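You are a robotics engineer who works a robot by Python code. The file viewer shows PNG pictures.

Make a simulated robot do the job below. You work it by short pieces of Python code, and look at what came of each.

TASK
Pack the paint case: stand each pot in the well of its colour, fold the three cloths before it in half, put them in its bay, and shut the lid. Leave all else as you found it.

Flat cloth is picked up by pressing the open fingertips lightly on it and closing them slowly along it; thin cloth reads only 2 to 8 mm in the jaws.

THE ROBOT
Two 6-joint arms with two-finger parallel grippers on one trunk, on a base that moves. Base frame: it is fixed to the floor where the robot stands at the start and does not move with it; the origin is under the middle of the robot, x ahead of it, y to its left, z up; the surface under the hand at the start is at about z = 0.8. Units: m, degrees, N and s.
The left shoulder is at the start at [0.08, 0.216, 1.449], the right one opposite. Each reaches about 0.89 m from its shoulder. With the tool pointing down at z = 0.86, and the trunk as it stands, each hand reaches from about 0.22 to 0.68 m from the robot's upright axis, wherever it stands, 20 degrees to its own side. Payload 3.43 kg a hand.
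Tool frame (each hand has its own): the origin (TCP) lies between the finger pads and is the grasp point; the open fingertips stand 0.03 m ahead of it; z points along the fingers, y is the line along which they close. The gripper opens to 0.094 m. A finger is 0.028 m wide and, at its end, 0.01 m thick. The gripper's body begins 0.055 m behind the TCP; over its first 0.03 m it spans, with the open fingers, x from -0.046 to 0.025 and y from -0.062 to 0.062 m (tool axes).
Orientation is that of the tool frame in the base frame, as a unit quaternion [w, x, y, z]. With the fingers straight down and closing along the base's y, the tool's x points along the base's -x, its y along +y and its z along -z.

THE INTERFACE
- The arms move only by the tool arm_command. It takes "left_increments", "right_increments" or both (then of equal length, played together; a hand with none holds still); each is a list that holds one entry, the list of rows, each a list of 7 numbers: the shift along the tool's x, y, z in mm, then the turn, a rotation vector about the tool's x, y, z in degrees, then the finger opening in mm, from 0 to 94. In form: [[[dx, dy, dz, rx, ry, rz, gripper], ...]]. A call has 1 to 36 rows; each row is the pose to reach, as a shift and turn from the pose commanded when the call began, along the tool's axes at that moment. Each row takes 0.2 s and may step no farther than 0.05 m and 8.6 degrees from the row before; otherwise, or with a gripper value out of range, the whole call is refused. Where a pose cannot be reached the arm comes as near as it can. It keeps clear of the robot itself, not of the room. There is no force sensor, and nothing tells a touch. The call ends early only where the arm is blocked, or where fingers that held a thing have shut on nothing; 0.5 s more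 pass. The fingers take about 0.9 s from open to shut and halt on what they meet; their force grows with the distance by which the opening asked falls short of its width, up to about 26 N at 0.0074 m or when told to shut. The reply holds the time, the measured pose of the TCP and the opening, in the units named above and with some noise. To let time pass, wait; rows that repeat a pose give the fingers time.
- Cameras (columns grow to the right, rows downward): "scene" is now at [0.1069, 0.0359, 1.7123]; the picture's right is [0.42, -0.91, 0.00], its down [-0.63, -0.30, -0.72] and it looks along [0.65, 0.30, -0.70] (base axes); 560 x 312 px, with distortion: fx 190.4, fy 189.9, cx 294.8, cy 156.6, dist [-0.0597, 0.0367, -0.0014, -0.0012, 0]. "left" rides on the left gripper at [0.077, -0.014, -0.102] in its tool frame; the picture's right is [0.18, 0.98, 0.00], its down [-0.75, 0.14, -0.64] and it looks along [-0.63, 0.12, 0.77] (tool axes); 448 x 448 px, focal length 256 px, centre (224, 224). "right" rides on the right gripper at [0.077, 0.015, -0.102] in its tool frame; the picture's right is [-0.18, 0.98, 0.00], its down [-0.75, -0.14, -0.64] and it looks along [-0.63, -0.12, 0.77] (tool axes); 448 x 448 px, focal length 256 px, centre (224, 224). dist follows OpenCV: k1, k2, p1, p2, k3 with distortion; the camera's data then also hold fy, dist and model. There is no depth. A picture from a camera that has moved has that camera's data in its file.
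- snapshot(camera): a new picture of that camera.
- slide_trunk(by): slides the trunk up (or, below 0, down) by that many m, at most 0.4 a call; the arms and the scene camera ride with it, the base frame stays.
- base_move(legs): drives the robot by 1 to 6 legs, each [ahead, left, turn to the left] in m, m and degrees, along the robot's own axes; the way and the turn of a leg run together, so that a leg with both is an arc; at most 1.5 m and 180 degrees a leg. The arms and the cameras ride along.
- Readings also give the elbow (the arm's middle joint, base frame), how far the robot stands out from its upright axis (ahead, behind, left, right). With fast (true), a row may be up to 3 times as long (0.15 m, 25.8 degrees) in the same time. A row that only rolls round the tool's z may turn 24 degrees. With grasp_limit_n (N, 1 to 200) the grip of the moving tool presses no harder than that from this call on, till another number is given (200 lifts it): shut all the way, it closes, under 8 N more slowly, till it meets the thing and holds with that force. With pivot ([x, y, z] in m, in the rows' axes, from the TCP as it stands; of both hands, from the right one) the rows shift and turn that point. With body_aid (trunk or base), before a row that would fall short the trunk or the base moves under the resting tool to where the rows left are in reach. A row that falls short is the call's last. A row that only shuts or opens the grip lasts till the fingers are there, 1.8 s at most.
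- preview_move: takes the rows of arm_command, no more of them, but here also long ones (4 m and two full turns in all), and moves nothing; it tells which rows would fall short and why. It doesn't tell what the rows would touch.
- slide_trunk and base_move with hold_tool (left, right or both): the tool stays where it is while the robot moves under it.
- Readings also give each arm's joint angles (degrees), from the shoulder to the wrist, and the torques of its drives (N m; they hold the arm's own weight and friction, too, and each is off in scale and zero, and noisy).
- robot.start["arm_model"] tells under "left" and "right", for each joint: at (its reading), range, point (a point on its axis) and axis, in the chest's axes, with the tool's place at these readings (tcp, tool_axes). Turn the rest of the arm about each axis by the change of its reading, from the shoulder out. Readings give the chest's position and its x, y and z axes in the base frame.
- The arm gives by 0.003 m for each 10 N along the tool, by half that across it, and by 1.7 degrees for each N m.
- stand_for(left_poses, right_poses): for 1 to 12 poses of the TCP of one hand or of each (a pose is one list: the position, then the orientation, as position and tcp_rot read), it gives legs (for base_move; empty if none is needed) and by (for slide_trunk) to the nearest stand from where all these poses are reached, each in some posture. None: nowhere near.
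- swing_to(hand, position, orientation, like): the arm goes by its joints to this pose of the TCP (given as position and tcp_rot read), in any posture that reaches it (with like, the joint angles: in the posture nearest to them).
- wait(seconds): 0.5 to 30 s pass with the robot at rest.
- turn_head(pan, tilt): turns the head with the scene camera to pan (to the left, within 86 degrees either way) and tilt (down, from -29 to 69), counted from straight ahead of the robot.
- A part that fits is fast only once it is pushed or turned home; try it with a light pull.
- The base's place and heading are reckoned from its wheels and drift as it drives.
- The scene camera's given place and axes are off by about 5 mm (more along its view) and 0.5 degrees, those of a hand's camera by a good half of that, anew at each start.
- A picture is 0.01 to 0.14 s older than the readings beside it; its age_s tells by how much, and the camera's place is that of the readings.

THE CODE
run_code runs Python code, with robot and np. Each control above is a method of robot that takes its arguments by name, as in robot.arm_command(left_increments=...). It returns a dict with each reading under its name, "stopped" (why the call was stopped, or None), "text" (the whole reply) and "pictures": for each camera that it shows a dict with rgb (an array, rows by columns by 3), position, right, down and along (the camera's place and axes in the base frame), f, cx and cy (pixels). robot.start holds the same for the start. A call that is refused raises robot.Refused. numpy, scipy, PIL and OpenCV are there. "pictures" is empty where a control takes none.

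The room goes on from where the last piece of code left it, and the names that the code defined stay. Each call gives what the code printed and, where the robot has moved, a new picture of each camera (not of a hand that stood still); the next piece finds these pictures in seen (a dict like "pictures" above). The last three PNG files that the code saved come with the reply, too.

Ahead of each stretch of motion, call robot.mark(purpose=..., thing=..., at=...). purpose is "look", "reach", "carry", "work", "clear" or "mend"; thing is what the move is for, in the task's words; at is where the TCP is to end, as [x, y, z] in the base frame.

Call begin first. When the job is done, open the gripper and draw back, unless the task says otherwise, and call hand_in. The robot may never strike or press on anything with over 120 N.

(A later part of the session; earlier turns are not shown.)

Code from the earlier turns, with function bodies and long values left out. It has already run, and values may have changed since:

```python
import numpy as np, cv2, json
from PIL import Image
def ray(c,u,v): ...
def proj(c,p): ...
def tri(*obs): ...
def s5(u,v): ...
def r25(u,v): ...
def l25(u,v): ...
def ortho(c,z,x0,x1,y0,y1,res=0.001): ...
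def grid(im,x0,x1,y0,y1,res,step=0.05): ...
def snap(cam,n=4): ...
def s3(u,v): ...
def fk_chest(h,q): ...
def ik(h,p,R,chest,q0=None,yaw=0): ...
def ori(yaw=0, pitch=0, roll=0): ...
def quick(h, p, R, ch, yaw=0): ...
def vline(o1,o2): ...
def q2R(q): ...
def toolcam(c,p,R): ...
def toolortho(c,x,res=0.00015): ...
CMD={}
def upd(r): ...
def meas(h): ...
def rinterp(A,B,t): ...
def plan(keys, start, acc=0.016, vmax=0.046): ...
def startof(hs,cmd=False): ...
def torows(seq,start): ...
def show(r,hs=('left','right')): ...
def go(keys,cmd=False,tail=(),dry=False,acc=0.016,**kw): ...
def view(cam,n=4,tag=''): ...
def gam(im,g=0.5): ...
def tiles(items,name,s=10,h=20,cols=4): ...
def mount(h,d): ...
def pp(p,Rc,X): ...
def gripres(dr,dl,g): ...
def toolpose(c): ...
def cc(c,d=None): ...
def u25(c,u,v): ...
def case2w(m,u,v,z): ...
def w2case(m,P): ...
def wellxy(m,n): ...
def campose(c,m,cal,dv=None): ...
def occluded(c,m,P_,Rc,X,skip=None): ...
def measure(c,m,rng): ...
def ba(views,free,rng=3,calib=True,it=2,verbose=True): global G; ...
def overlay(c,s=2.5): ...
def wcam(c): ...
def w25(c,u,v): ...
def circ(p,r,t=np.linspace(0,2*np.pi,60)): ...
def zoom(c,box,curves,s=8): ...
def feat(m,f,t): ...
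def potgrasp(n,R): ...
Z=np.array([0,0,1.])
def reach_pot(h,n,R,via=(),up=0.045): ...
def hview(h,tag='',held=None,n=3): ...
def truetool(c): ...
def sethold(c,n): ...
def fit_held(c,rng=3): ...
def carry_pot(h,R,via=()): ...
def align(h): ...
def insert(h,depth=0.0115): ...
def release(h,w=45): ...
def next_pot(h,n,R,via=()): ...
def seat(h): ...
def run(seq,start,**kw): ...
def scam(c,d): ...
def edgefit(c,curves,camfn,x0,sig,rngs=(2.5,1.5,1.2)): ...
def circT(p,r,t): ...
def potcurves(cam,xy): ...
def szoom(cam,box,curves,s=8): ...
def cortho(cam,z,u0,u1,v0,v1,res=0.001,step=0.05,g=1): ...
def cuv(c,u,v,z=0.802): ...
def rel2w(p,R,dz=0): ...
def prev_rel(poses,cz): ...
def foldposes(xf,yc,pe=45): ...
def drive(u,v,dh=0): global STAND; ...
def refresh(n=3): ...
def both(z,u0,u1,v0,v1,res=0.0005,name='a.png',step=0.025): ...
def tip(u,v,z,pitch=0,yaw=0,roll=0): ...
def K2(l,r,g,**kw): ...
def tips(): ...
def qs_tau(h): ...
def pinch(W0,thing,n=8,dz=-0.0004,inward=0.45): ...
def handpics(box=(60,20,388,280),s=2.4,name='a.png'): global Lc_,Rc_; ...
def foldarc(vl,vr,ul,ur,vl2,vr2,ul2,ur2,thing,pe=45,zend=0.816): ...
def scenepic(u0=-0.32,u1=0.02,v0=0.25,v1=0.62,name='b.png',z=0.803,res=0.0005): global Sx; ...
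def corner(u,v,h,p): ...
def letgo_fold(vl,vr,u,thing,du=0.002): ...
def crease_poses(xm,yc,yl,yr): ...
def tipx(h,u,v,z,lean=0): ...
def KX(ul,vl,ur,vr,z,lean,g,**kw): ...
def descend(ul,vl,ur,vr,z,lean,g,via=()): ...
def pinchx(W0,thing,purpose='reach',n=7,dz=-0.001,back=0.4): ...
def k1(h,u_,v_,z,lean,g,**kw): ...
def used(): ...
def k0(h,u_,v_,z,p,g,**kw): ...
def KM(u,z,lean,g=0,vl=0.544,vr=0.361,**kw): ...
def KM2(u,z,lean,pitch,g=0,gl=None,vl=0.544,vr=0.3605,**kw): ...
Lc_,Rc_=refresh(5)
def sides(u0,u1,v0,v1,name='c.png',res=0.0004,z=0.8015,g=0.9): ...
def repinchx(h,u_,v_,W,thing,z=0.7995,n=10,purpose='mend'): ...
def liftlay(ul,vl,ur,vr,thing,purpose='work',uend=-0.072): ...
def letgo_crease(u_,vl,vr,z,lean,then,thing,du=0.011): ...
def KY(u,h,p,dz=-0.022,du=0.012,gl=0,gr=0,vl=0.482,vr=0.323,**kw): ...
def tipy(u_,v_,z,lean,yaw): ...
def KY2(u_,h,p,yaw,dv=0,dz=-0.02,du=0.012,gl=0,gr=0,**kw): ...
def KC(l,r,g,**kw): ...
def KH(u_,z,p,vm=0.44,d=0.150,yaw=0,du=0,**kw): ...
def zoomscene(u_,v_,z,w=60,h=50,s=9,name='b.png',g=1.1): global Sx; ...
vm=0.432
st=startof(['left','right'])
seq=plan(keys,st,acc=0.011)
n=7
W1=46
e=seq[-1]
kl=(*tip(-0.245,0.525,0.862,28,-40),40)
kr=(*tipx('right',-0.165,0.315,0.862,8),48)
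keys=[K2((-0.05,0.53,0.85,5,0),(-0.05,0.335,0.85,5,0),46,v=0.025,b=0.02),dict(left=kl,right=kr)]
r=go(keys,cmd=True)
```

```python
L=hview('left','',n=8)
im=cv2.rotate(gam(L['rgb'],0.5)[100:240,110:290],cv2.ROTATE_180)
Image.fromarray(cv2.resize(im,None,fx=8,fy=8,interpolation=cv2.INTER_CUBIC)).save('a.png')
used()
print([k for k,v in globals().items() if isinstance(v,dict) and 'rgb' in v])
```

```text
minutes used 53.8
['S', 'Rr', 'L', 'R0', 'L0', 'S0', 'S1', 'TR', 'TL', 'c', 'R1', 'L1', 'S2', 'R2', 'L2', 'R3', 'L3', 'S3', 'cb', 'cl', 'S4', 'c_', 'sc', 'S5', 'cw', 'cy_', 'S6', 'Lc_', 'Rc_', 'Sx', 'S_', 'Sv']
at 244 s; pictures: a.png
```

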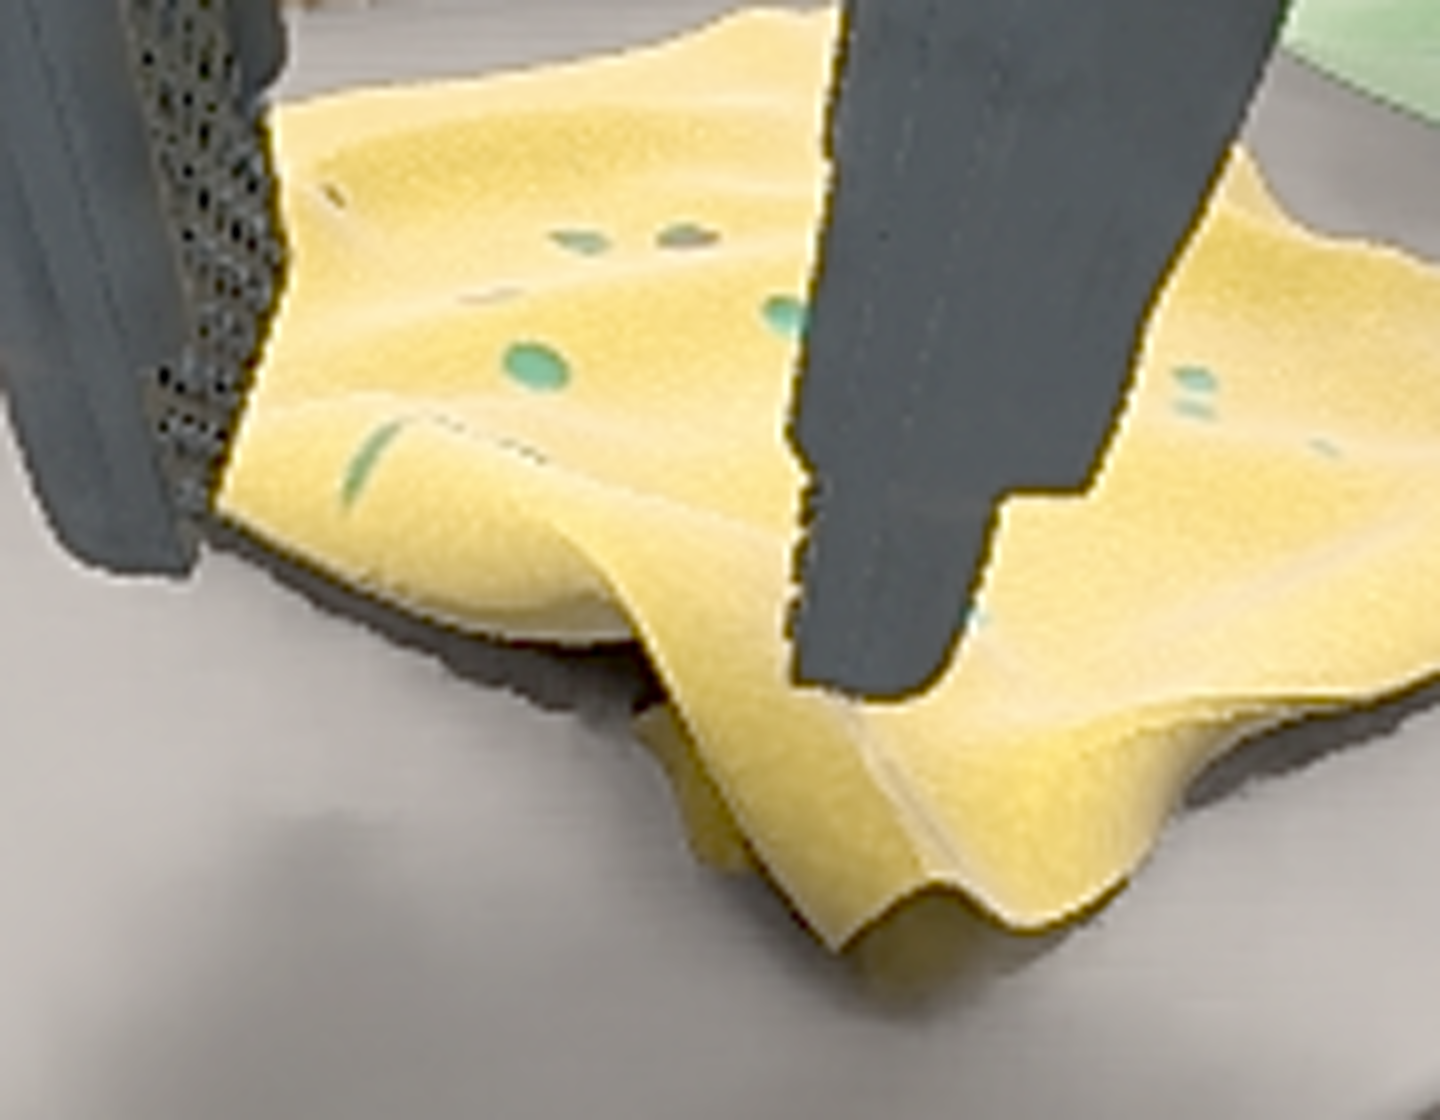

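```python
ur,vr=-0.143,0.3235
robot.mark(purpose='mend',thing='yellow cloth',at=tip(-0.142,0.512,0.807,3,5)[0].round(3).tolist())
def KLR(l,gl,zr,lr,gr,ur_=None,vr_=None,**kw): return dict(left=(*tip(*l),gl),right=(*tipx('right',ur if ur_ is None else ur_,vr if vr_ is None else vr_,zr,lr),gr),**kw)
keys=[KLR((-0.15,0.514,0.86,8,0),46,0.845,3,48,b=0.025),KLR((-0.142,0.512,0.818,3,5),46,0.8105,0,48,v=0.02,b=0.004),KLR((-0.142,0.512,0.8065,3,5),46,0.7995,0,48,v=0.005)]
r=go(keys);tips()
handpics(box=(40,0,408,280),s=2.2)
```

```text
t 246.7 stopped None chest [0.0523, 0.4051, 1.3689]
  left [0.5566, 0.5233, 0.8369] yaw/pitch/roll [0.3 3.1 0.3] w 0.0456 q [-8.0, 7.9, 0.0, 93.5, -1.0, -98.4, 13.1]
  right [0.5418, 0.3351, 0.8311] yaw/pitch/roll [85.1 -0.1 -0.1] w 0.0463 q [-24.5, 15.8, 0.0, 81.8, -0.1, -97.6, -65.6]
left tip uvz [-0.1427  0.5124  0.8069] w 0.0456 tq [0.88, 11.11, -0.5, 7.05, 0.01, 0.1, 0.05]
right tip uvz [-0.1436  0.3233  0.8011] w 0.0463 tq [1.93, 12.21, -0.83, 7.28, 0.19, 0.47, 0.18]
at 247 s; pictures: scene, right, left, a.png
```

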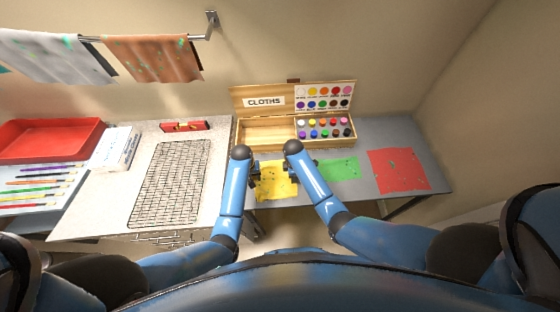

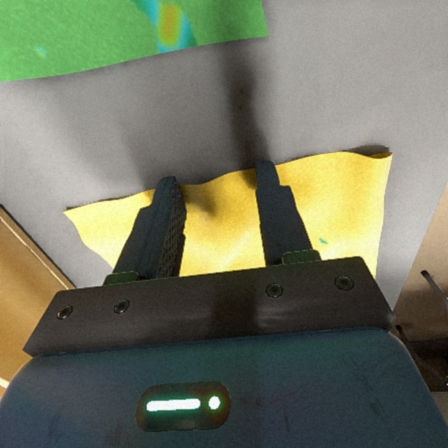

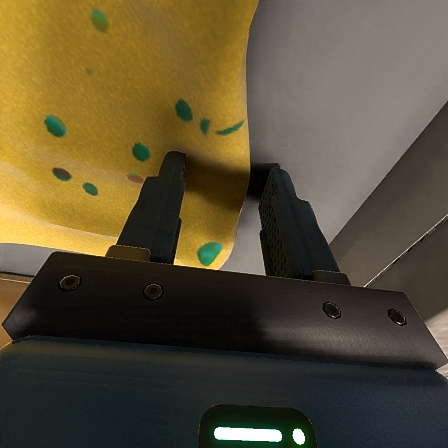

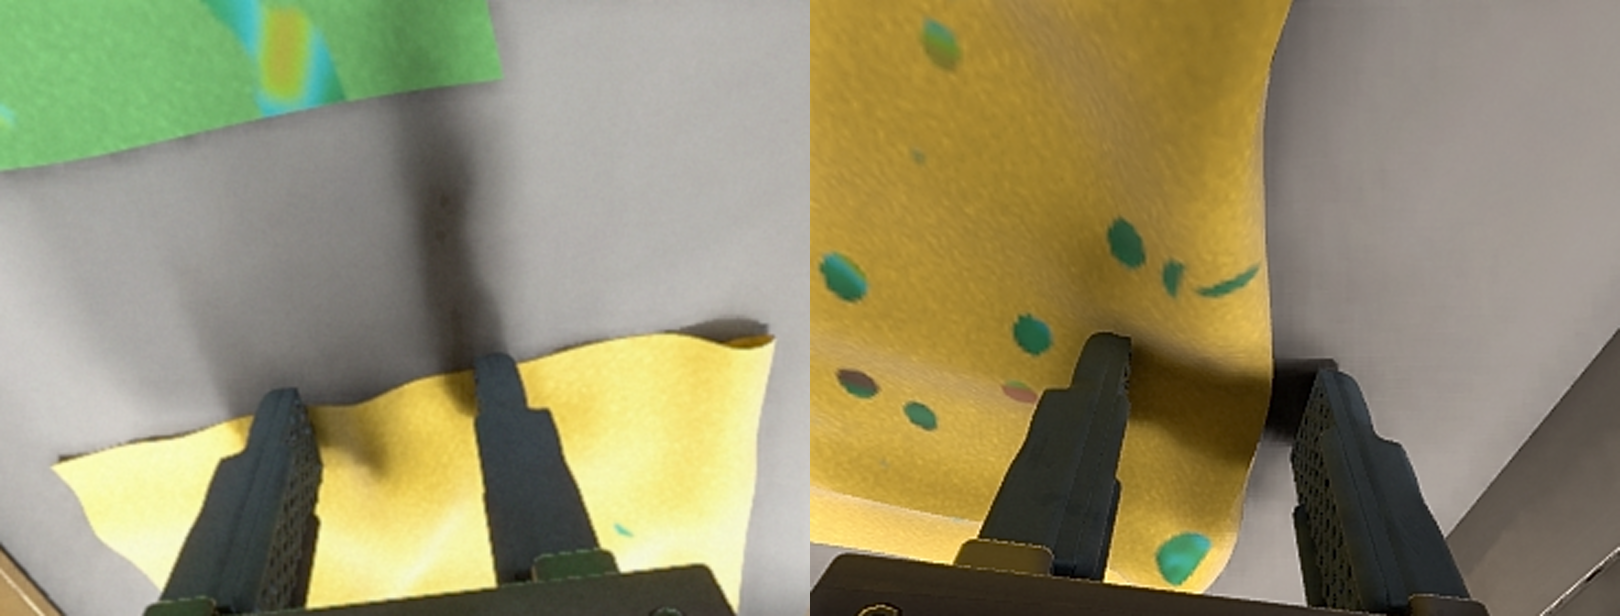

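```python
robot.mark(purpose='mend',thing='yellow cloth',at=tip(-0.142,0.495,0.805,3,5)[0].round(3).tolist())
st=startof(['left','right'],cmd=True);seq=[];n=9
for i in range(1,n+1):
    gl=46*(1-i/n);gr=48*(1-i/n);s=(46-gl)*0.40/1000
    seq.append({'left':(st['left'][0]-s*st['left'][1][:,1]-0.0015*min(1,i/3)*Z,st['left'][1],gl),'right':(st['right'][0],st['right'][1],gr)})
seq.append(seq[-1])
r=run(seq,st);tips()
handpics(box=(40,0,408,280),s=2.2)
```

```text
t 249.0 stopped None chest [0.0519, 0.405, 1.3689]
  left [0.5569, 0.5043, 0.8357] yaw/pitch/roll [0.3 3.2 0.4] w 0.0103 q [-10.6, 8.7, 0.0, 92.3, -1.2, -98.0, 15.7]
  right [0.542, 0.3354, 0.8331] yaw/pitch/roll [85.1  0.  -0.2] w 0.0071 q [-24.5, 15.9, 0.0, 82.0, 0.0, -97.9, -65.6]
left tip uvz [-0.1408  0.4935  0.8057] w 0.0103 tq [0.98, 11.66, -0.41, 6.96, 0.04, 0.12, 0.06]
right tip uvz [-0.1434  0.3236  0.8031] w 0.0071 tq [1.44, 10.65, -0.89, 6.19, 0.33, 0.78, 0.2]
at 249 s; pictures: scene, right, left, a.png
```

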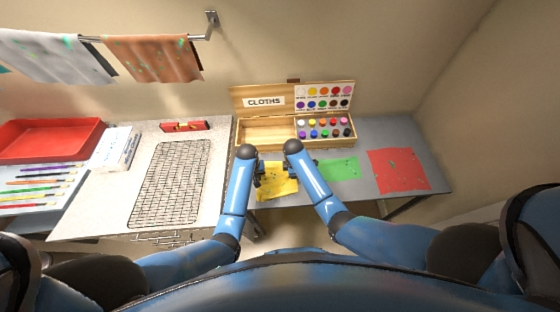

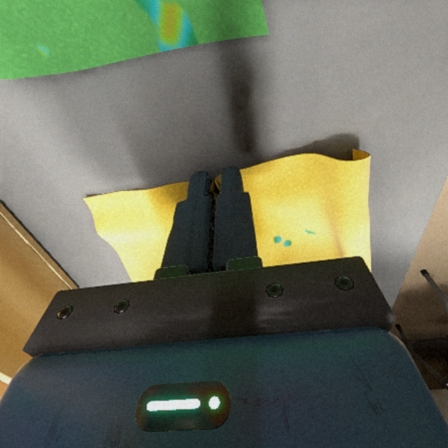

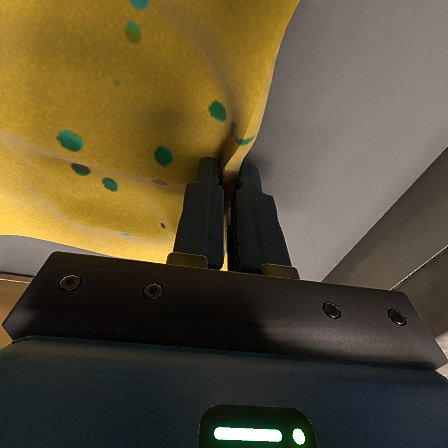

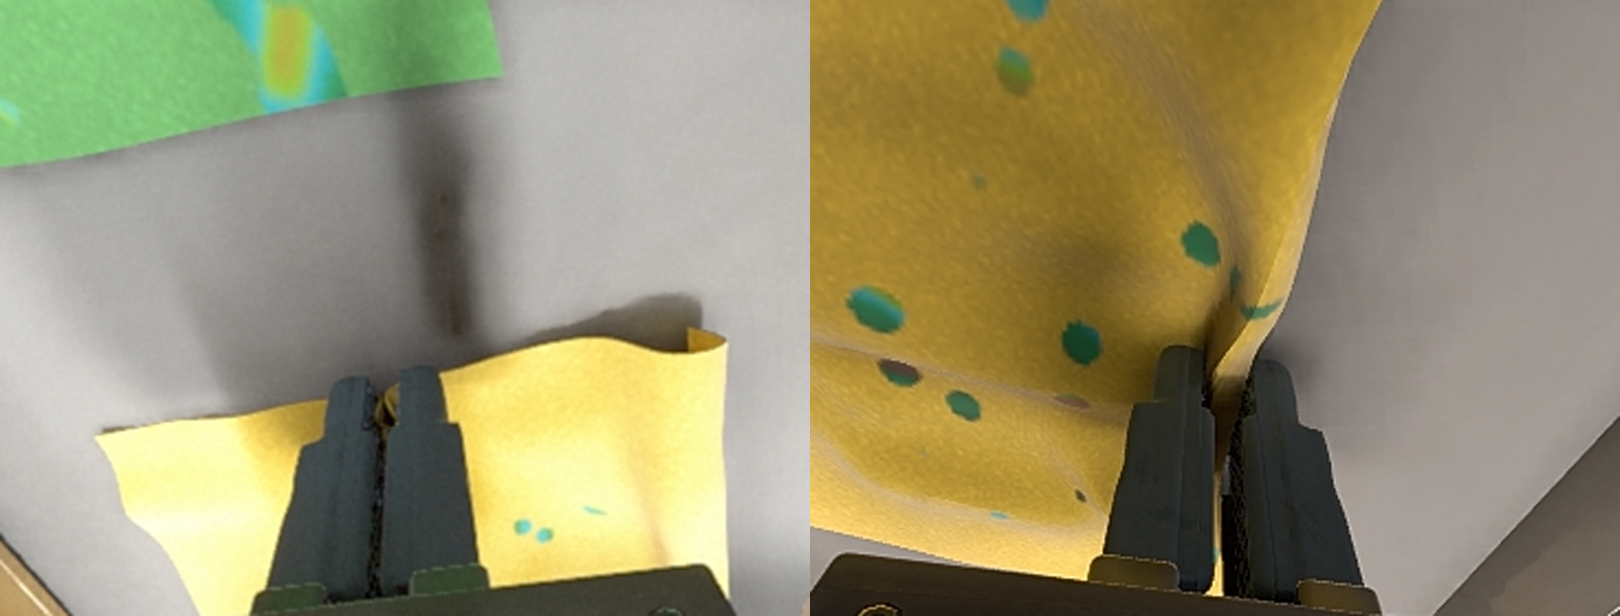

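```python
robot.mark(purpose='mend',thing='yellow cloth',at=tip(-0.142,0.50,0.858,3,5)[0].round(3).tolist())
keys=[KLR((-0.141,0.503,0.858,3,3,0),0,0.806,0,0,vr_=0.342,v=0.018)]
r=go(keys,cmd=True,acc=0.008);tips()
handpics(box=(0,0,448,300),s=2.0)
zoomscene(-0.17,0.44,0.82)
```

```text
t 250.4 stopped None chest [0.0533, 0.4052, 1.3688]
  left [0.5577, 0.5145, 0.8882] yaw/pitch/roll [-1.7  3.4  0.1] w 0.0103 q [-9.1, 9.4, 0.0, 101.0, -0.9, -107.0, 12.1]
  right [0.5442, 0.3538, 0.8359] yaw/pitch/roll [85.1 -0.1 -0.1] w 0.0026 q [-26.6, 17.2, 0.0, 80.8, -0.1, -97.9, -63.5]
left tip uvz [-0.1407  0.5035  0.8583] w 0.0103 tq [0.85, 12.3, -0.47, 6.39, -0.03, 0.09, 0.07]
right tip uvz [-0.1427  0.3421  0.8059] w 0.0026 tq [1.59, 12.98, -0.64, 8.37, 0.24, 0.21, 0.19]
at 251 s; pictures: scene, right, left, a.png, b.png
```

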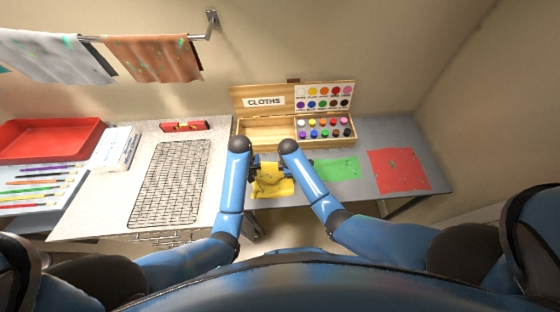

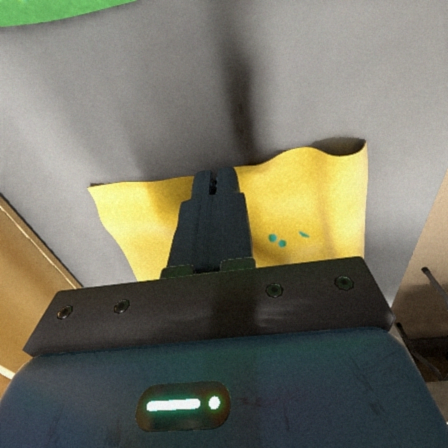

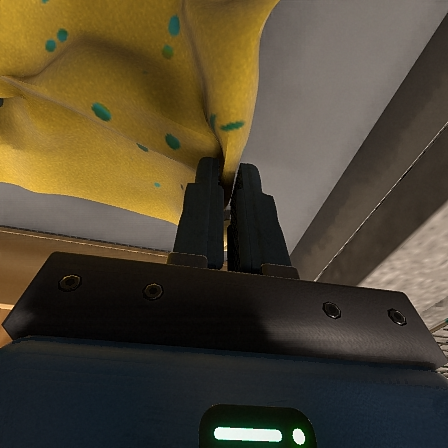

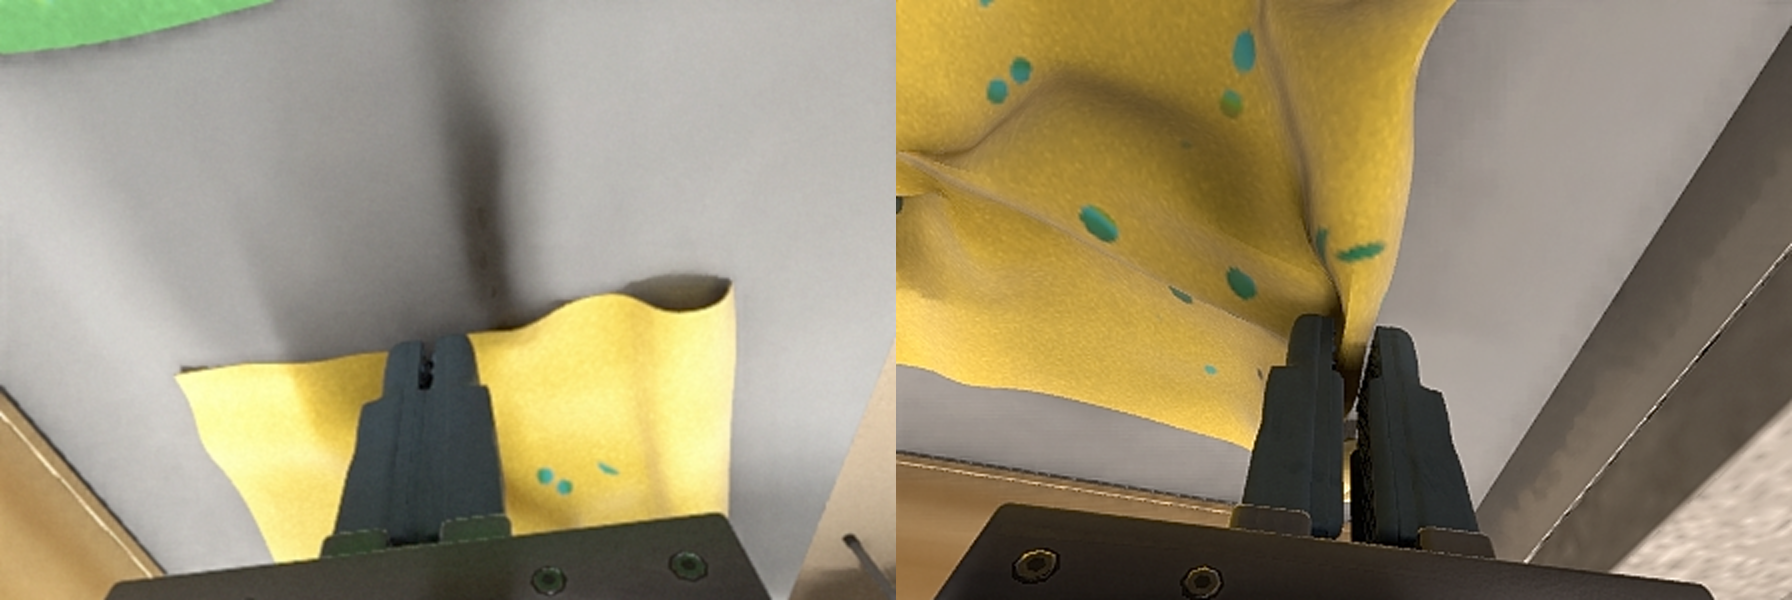

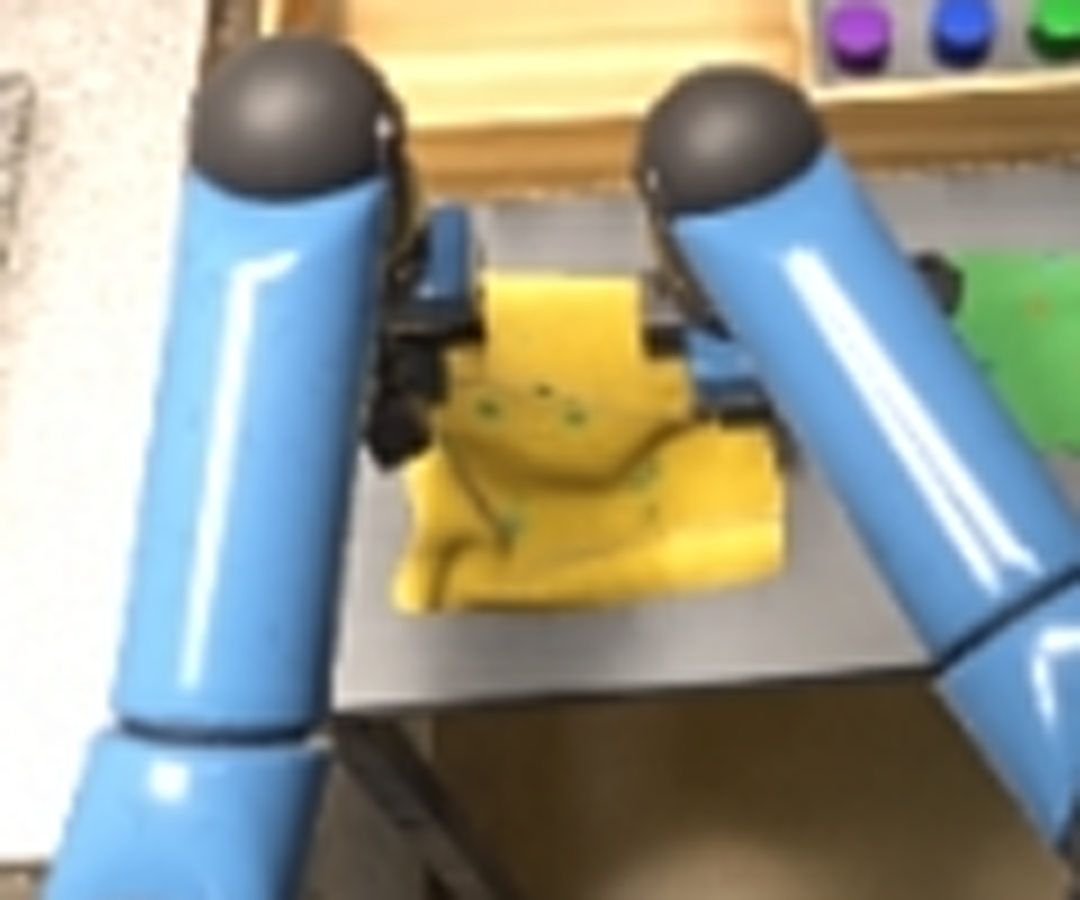

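```python
robot.mark(purpose='mend',thing='yellow cloth',at=tip(-0.142,0.49,0.80,0,0)[0].round(3).tolist())
st=startof(['left','right'],cmd=True)
keys=[KLR((-0.141,0.512,0.832,3,2,0),0,0.806,0,0,vr_=0.346,v=0.015,b=0.008),KLR((-0.141,0.485,0.812,2,1,0),0,0.806,0,0,vr_=0.317,v=0.015,b=0.008),KLR((-0.141,0.460,0.8045,1,0,0),0,0.806,0,0,vr_=0.292,v=0.012,b=0.004),KLR((-0.141,0.458,0.8005,0,0,0),0,0.806,0,0,vr_=0.290,v=0.005)]
seq=plan(keys,st,acc=0.008);e=seq[-1];seq.append(e);n=8;W1=66
for i in range(1,n+1):
    g=10+(W1-10)*i/n;s=(g-10)*0.5/1000
    seq.append({'left':(e['left'][0]+s*e['left'][1][:,1],e['left'][1],g),'right':e['right']})
seq.append(seq[-1])
r=run(seq,st);tips()
handpics(box=(0,0,448,300),s=2.0)
zoomscene(-0.17,0.42,0.82)
```

```text
t 254.3 stopped None chest [0.0529, 0.4051, 1.3688]
  left [0.5573, 0.4971, 0.8312] yaw/pitch/roll [-4.6  0.2  0.1] w 0.0665 q [-11.1, 10.5, 0.0, 89.2, -0.2, -99.5, 11.3]
  right [0.5393, 0.3022, 0.8364] yaw/pitch/roll [85.1  0.  -0.2] w 0.0026 q [-20.6, 13.7, 0.0, 85.8, -0.1, -99.4, -69.5]
left tip uvz [-0.1414  0.4861  0.8012] w 0.0665 tq [1.45, 12.21, -0.47, 6.18, -0.19, 0.09, 0.03]
right tip uvz [-0.1433  0.2903  0.8064] w 0.0026 tq [1.49, 11.93, -0.82, 8.53, 0.16, 0.2, 0.21]
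at 254 s; pictures: scene, right, left, a.png, b.png
```

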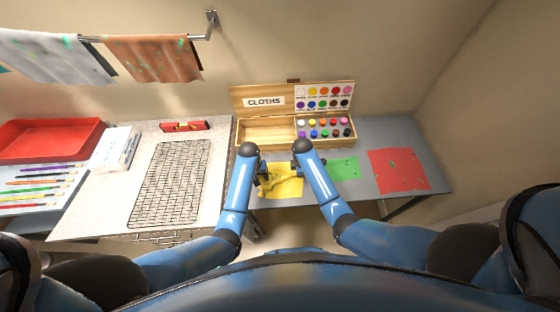

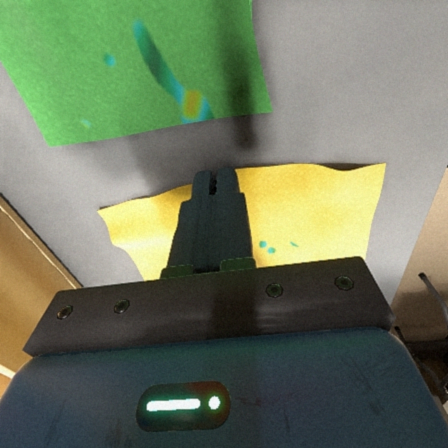

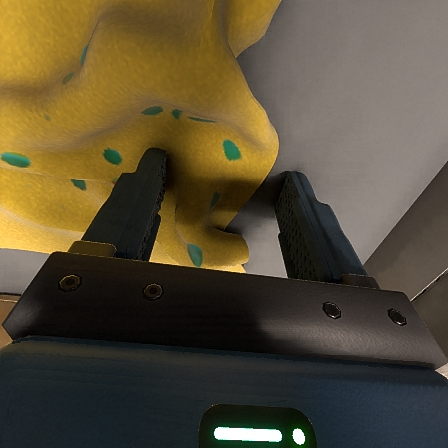

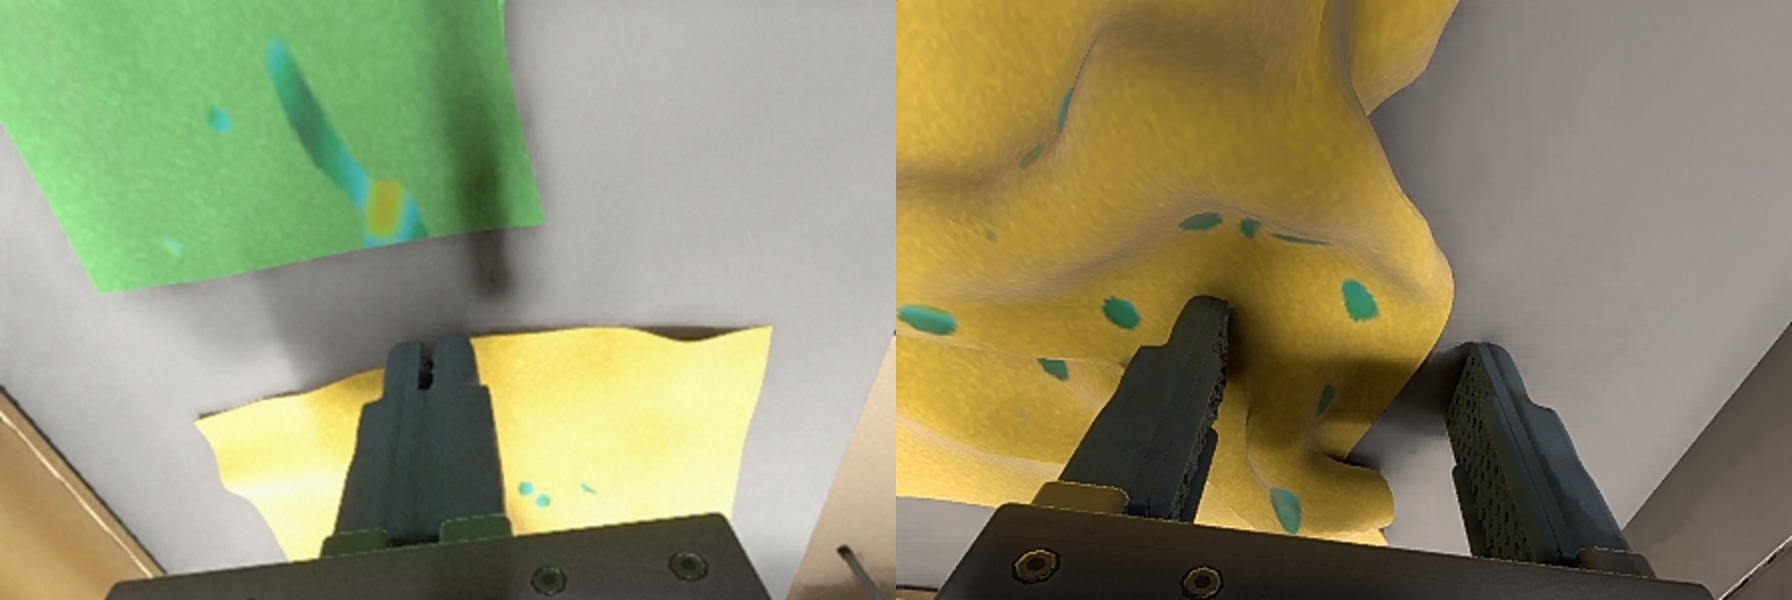

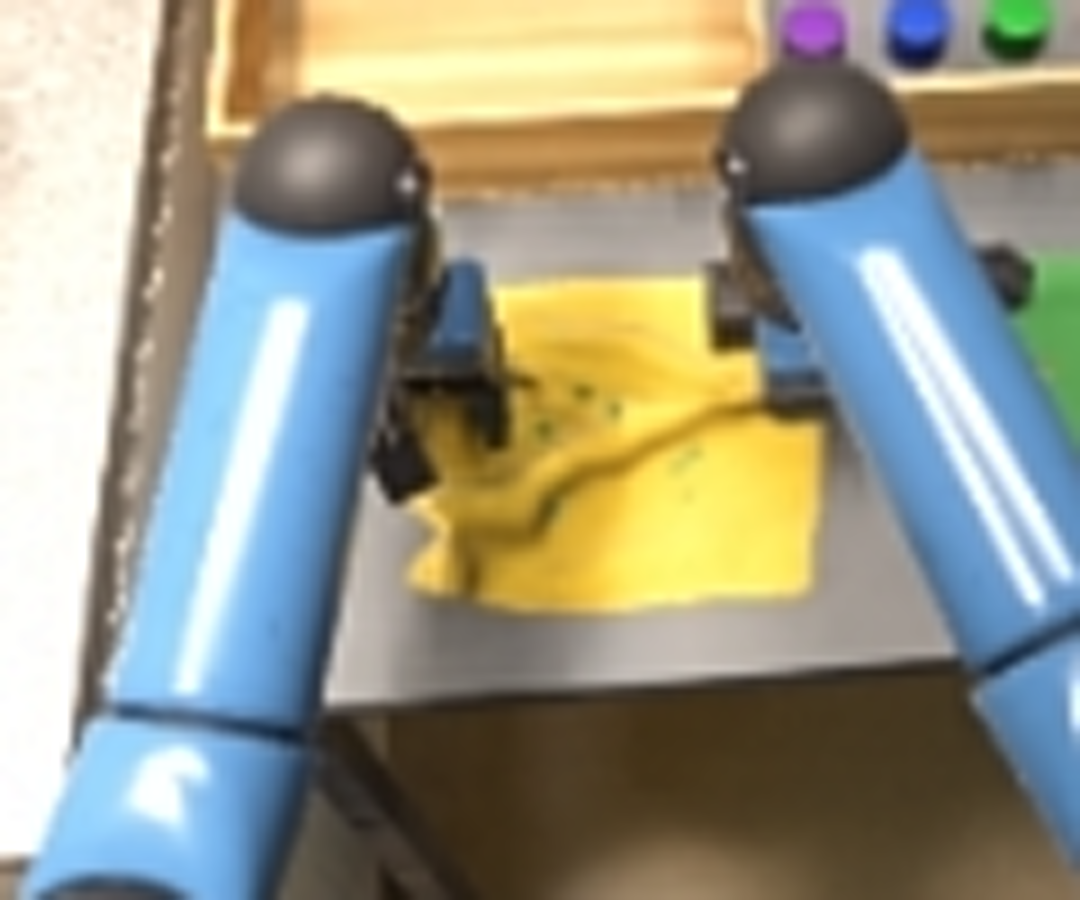

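```python
robot.mark(purpose='reach',thing='yellow cloth',at=tipx('left',-0.142,0.52,0.862,3)[0].round(3).tolist())
keys=[k0('left',-0.141,0.49,0.85,3,60,v=0.025,b=0.02),k1('left',-0.142,0.525,0.866,5,50)]
r=go(keys,cmd=True);tips()
handpics(box=(0,0,448,300),s=2.0)
zoomscene(-0.17,0.42,0.82)
Image.fromarray(cortho(cc(Lc_),0.803,-0.30,0.0,0.36,0.62,0.0003,0.02,0.9)).save('c.png')
```

```text
t 257.8 stopped None chest [0.0532, 0.4051, 1.3688]
  left [0.5574, 0.5359, 0.8967] yaw/pitch/roll [-94.7   0.    5.3] w 0.0515 q [-6.1, 7.9, 0.0, 104.3, -0.6, -107.0, -83.9]
left tip uvz [-0.1418  0.5247  0.8668] w 0.0515 tq [0.87, 11.76, -0.51, 6.36, 0.05, 0.13, 0.06]
right tip uvz [-0.1431  0.2903  0.8063] w 0.0026 tq [1.48, 11.75, -0.79, 8.3, 0.13, 0.23, 0.23]
at 258 s; pictures: scene, left, a.png, b.png, c.png
```

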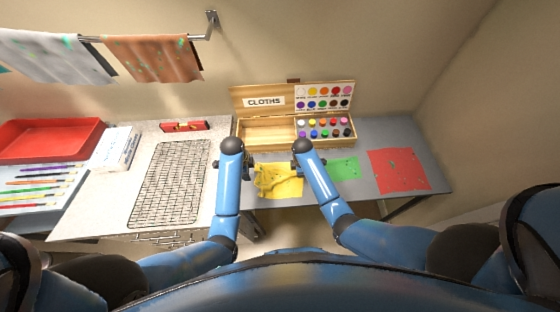

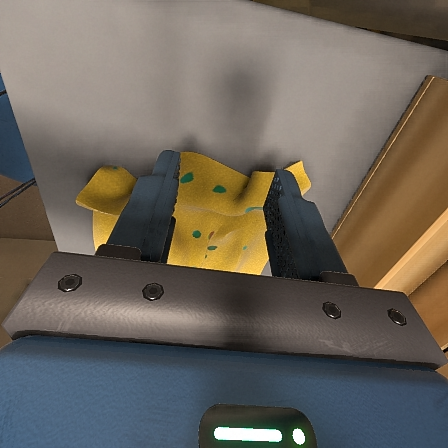

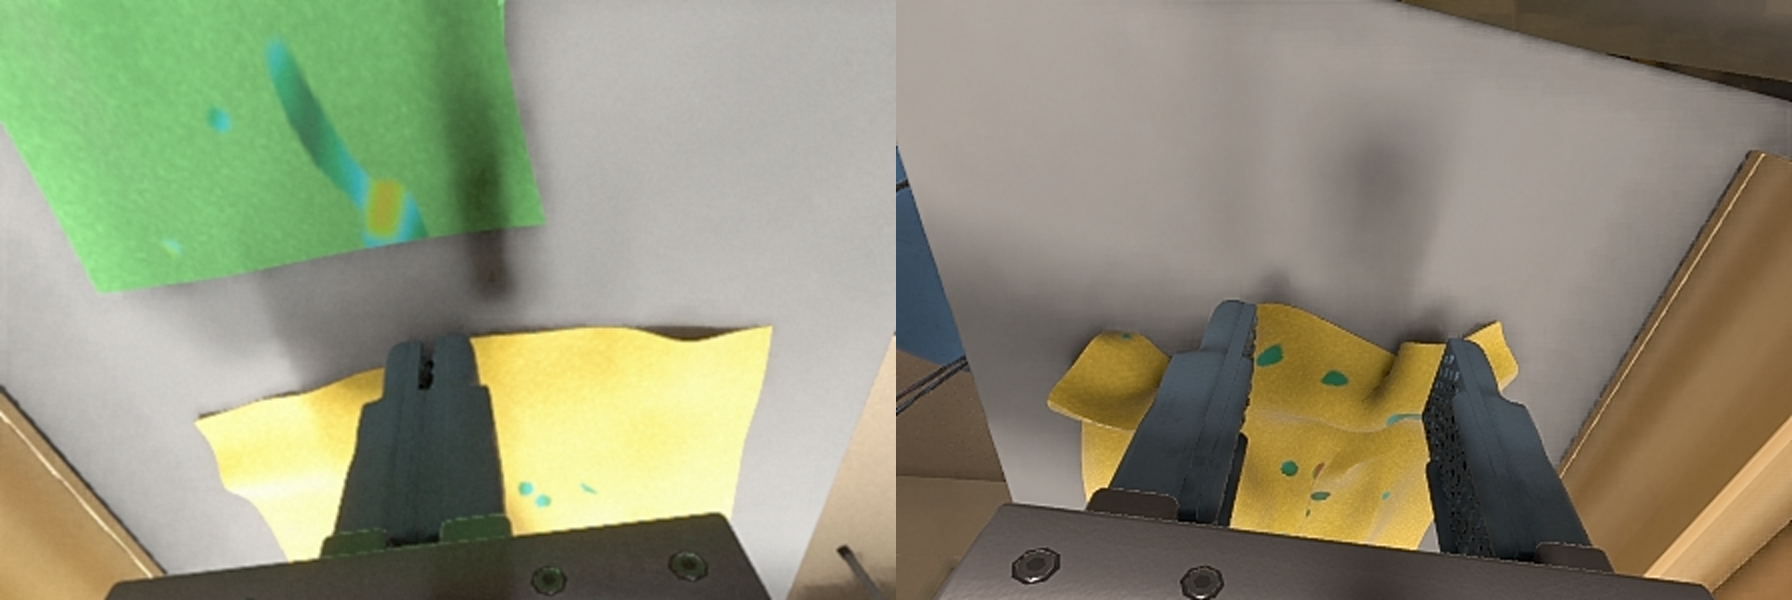

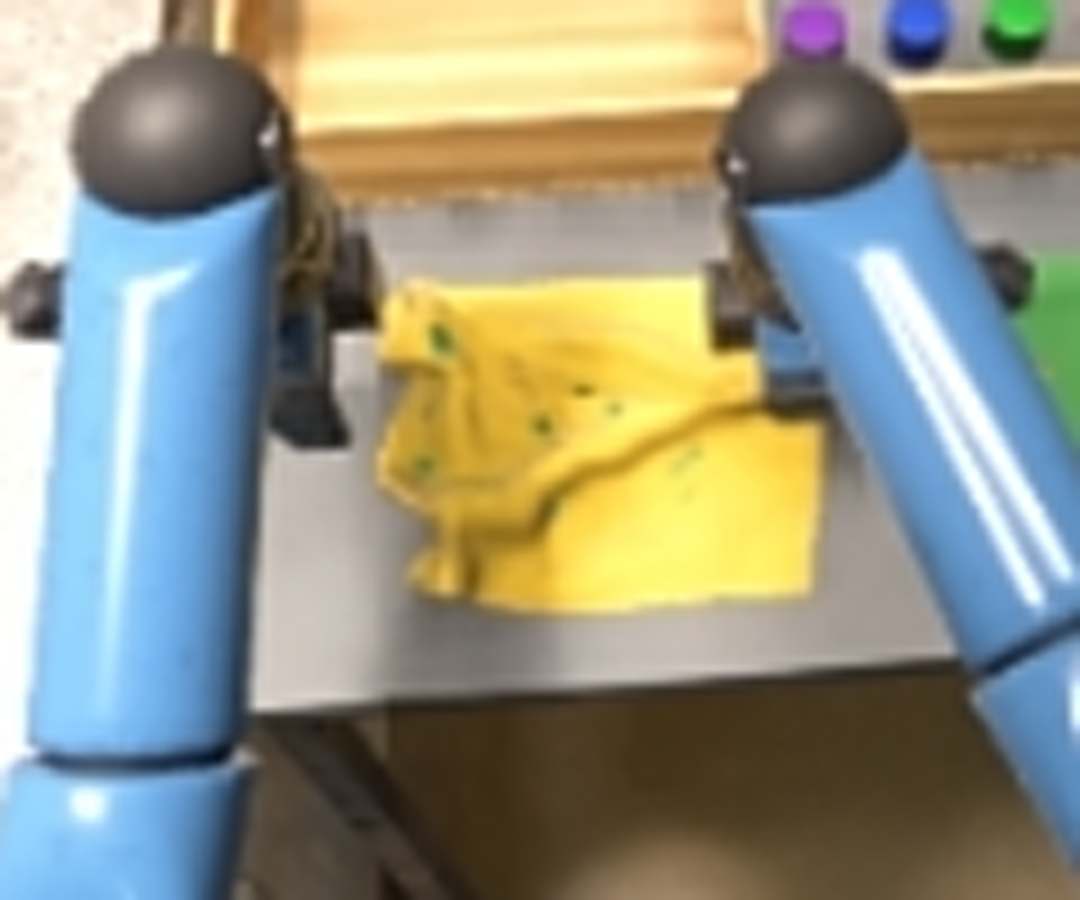

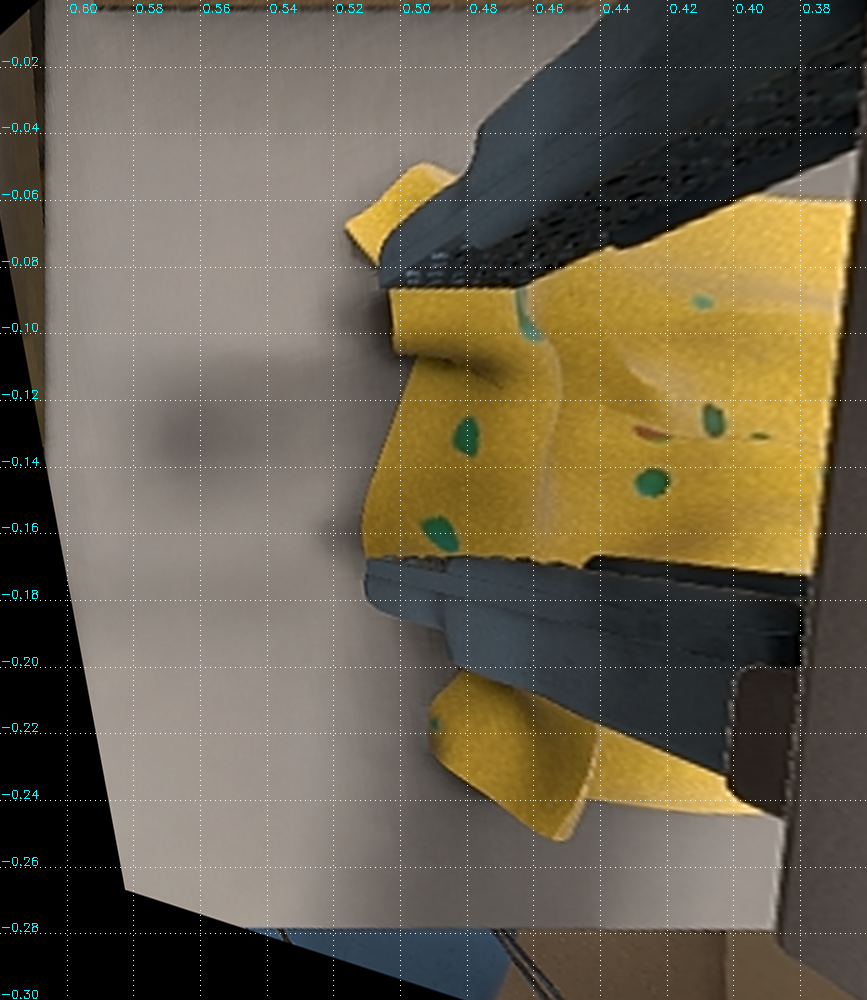

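```python
ul,vl=-0.156,0.497
robot.mark(purpose='reach',thing='yellow cloth',at=tipx('left',ul,vl,0.7995,0)[0].round(3).tolist())
st=startof(['left'],cmd=True);W=48;n=9
seq=plan([k1('left',ul,vl,0.835,2,W,v=0.03,b=0.015),k1('left',ul,vl,0.8105,0,W,v=0.015,b=0.004),k1('left',ul,vl,0.7995,0,W,v=0.005)],st)
seq.append(seq[-1]);seq+=[k1('left',ul,vl,0.7995-1e-5*i,0,W*(1-i/n)) for i in range(1,n+1)];seq.append(seq[-1])
r=run(seq,st);tips()
handpics(box=(0,0,448,300),s=2.0)
zoomscene(-0.17,0.42,0.82)
```

```text
t 263.1 stopped None chest [0.0526, 0.4051, 1.3687]
  left [0.5436, 0.5092, 0.8312] yaw/pitch/roll [-94.6  -0.1   0.4] w 0.0 q [-10.0, 7.8, 0.0, 92.7, -0.2, -100.1, -79.7]
left tip uvz [-0.1559  0.497   0.8012] w 0.0 tq [0.64, 10.28, -0.51, 6.06, 0.01, 0.36, 0.09]
right tip uvz [-0.1434  0.2903  0.8066] w 0.0026 tq [1.52, 11.99, -0.82, 8.3, 0.17, 0.24, 0.21]
at 263 s; pictures: scene, left, a.png, b.png
```

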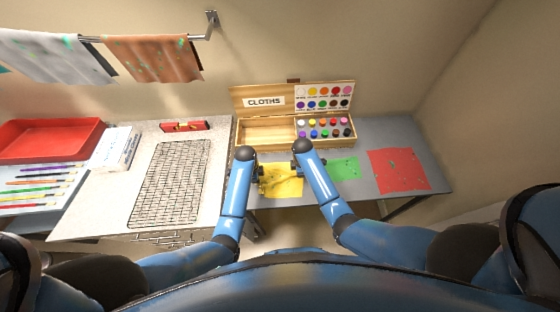

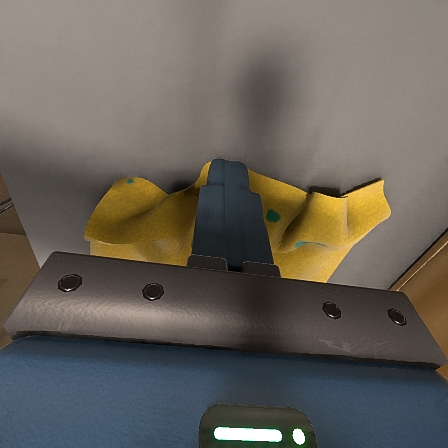

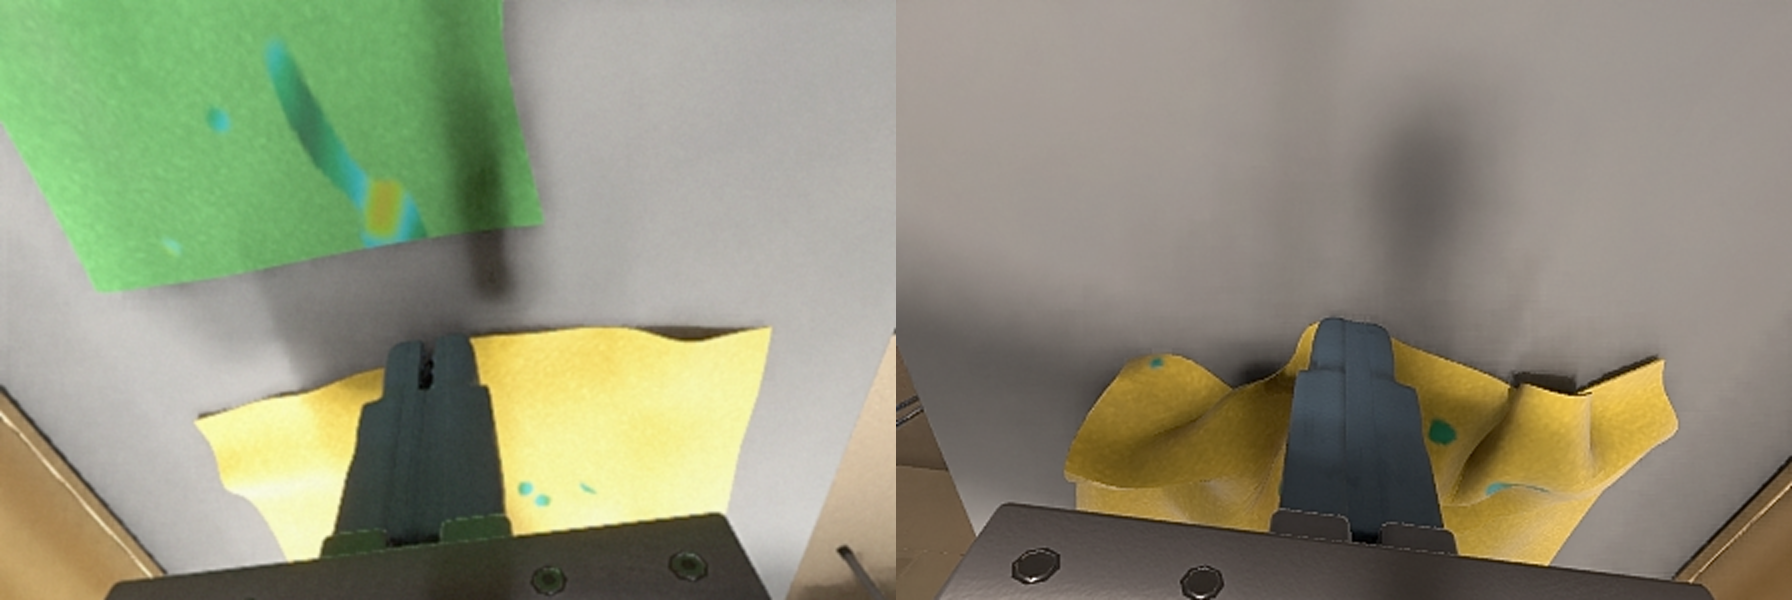

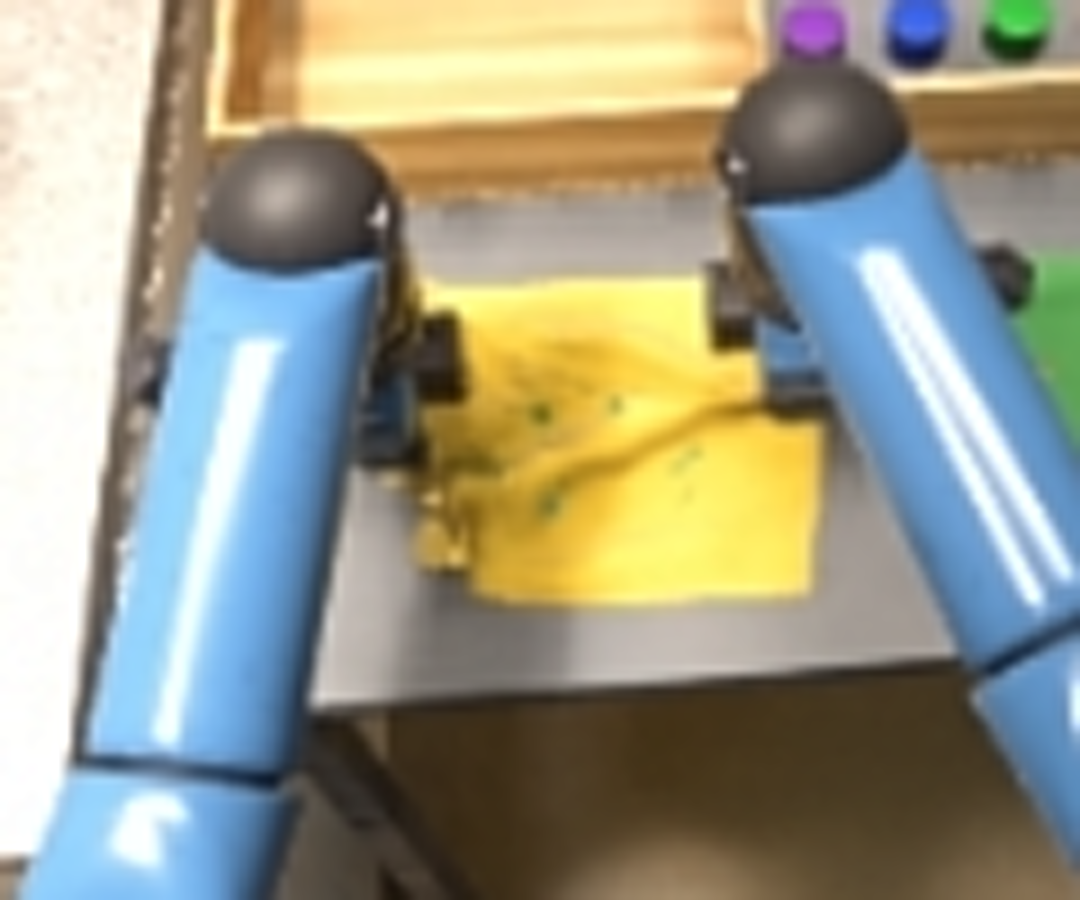

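```python
robot.mark(purpose='mend',thing='yellow cloth',at=tipx('left',ul,0.521,0.7995,0)[0].round(3).tolist())
st=startof(['left'],cmd=True)
seq=[k1('left',ul,0.497+0.024*t,0.7995,0,0) for t in (0.12,0.3,0.55,0.8,1.0)]
seq+=[k1('left',ul,0.521,0.7995,0,g) for g in (14,24,34,44,52,52)]
r=run(seq,st);tips()
handpics(box=(0,0,448,300),s=2.0)
zoomscene(-0.17,0.42,0.82)
Image.fromarray(cortho(cc(Lc_),0.803,-0.30,0.0,0.40,0.62,0.0003,0.02,0.9)).save('c.png')
```

```text
t 265.8 stopped None chest [0.0531, 0.405, 1.3688]
  left [0.5467, 0.5332, 0.8315] yaw/pitch/roll [-94.5  -0.2   0.5] w 0.0511 q [-6.6, 7.3, 0.0, 93.4, -0.2, -100.2, -83.0]
left tip uvz [-0.1548  0.5212  0.8015] w 0.0511 tq [0.73, 9.02, -0.49, 5.34, -0.01, -0.37, 0.03]
right tip uvz [-0.1433  0.29    0.8062] w 0.0026 tq [1.7, 12.01, -0.89, 8.46, 0.15, 0.23, 0.22]
at 266 s; pictures: scene, left, a.png, b.png, c.png
```

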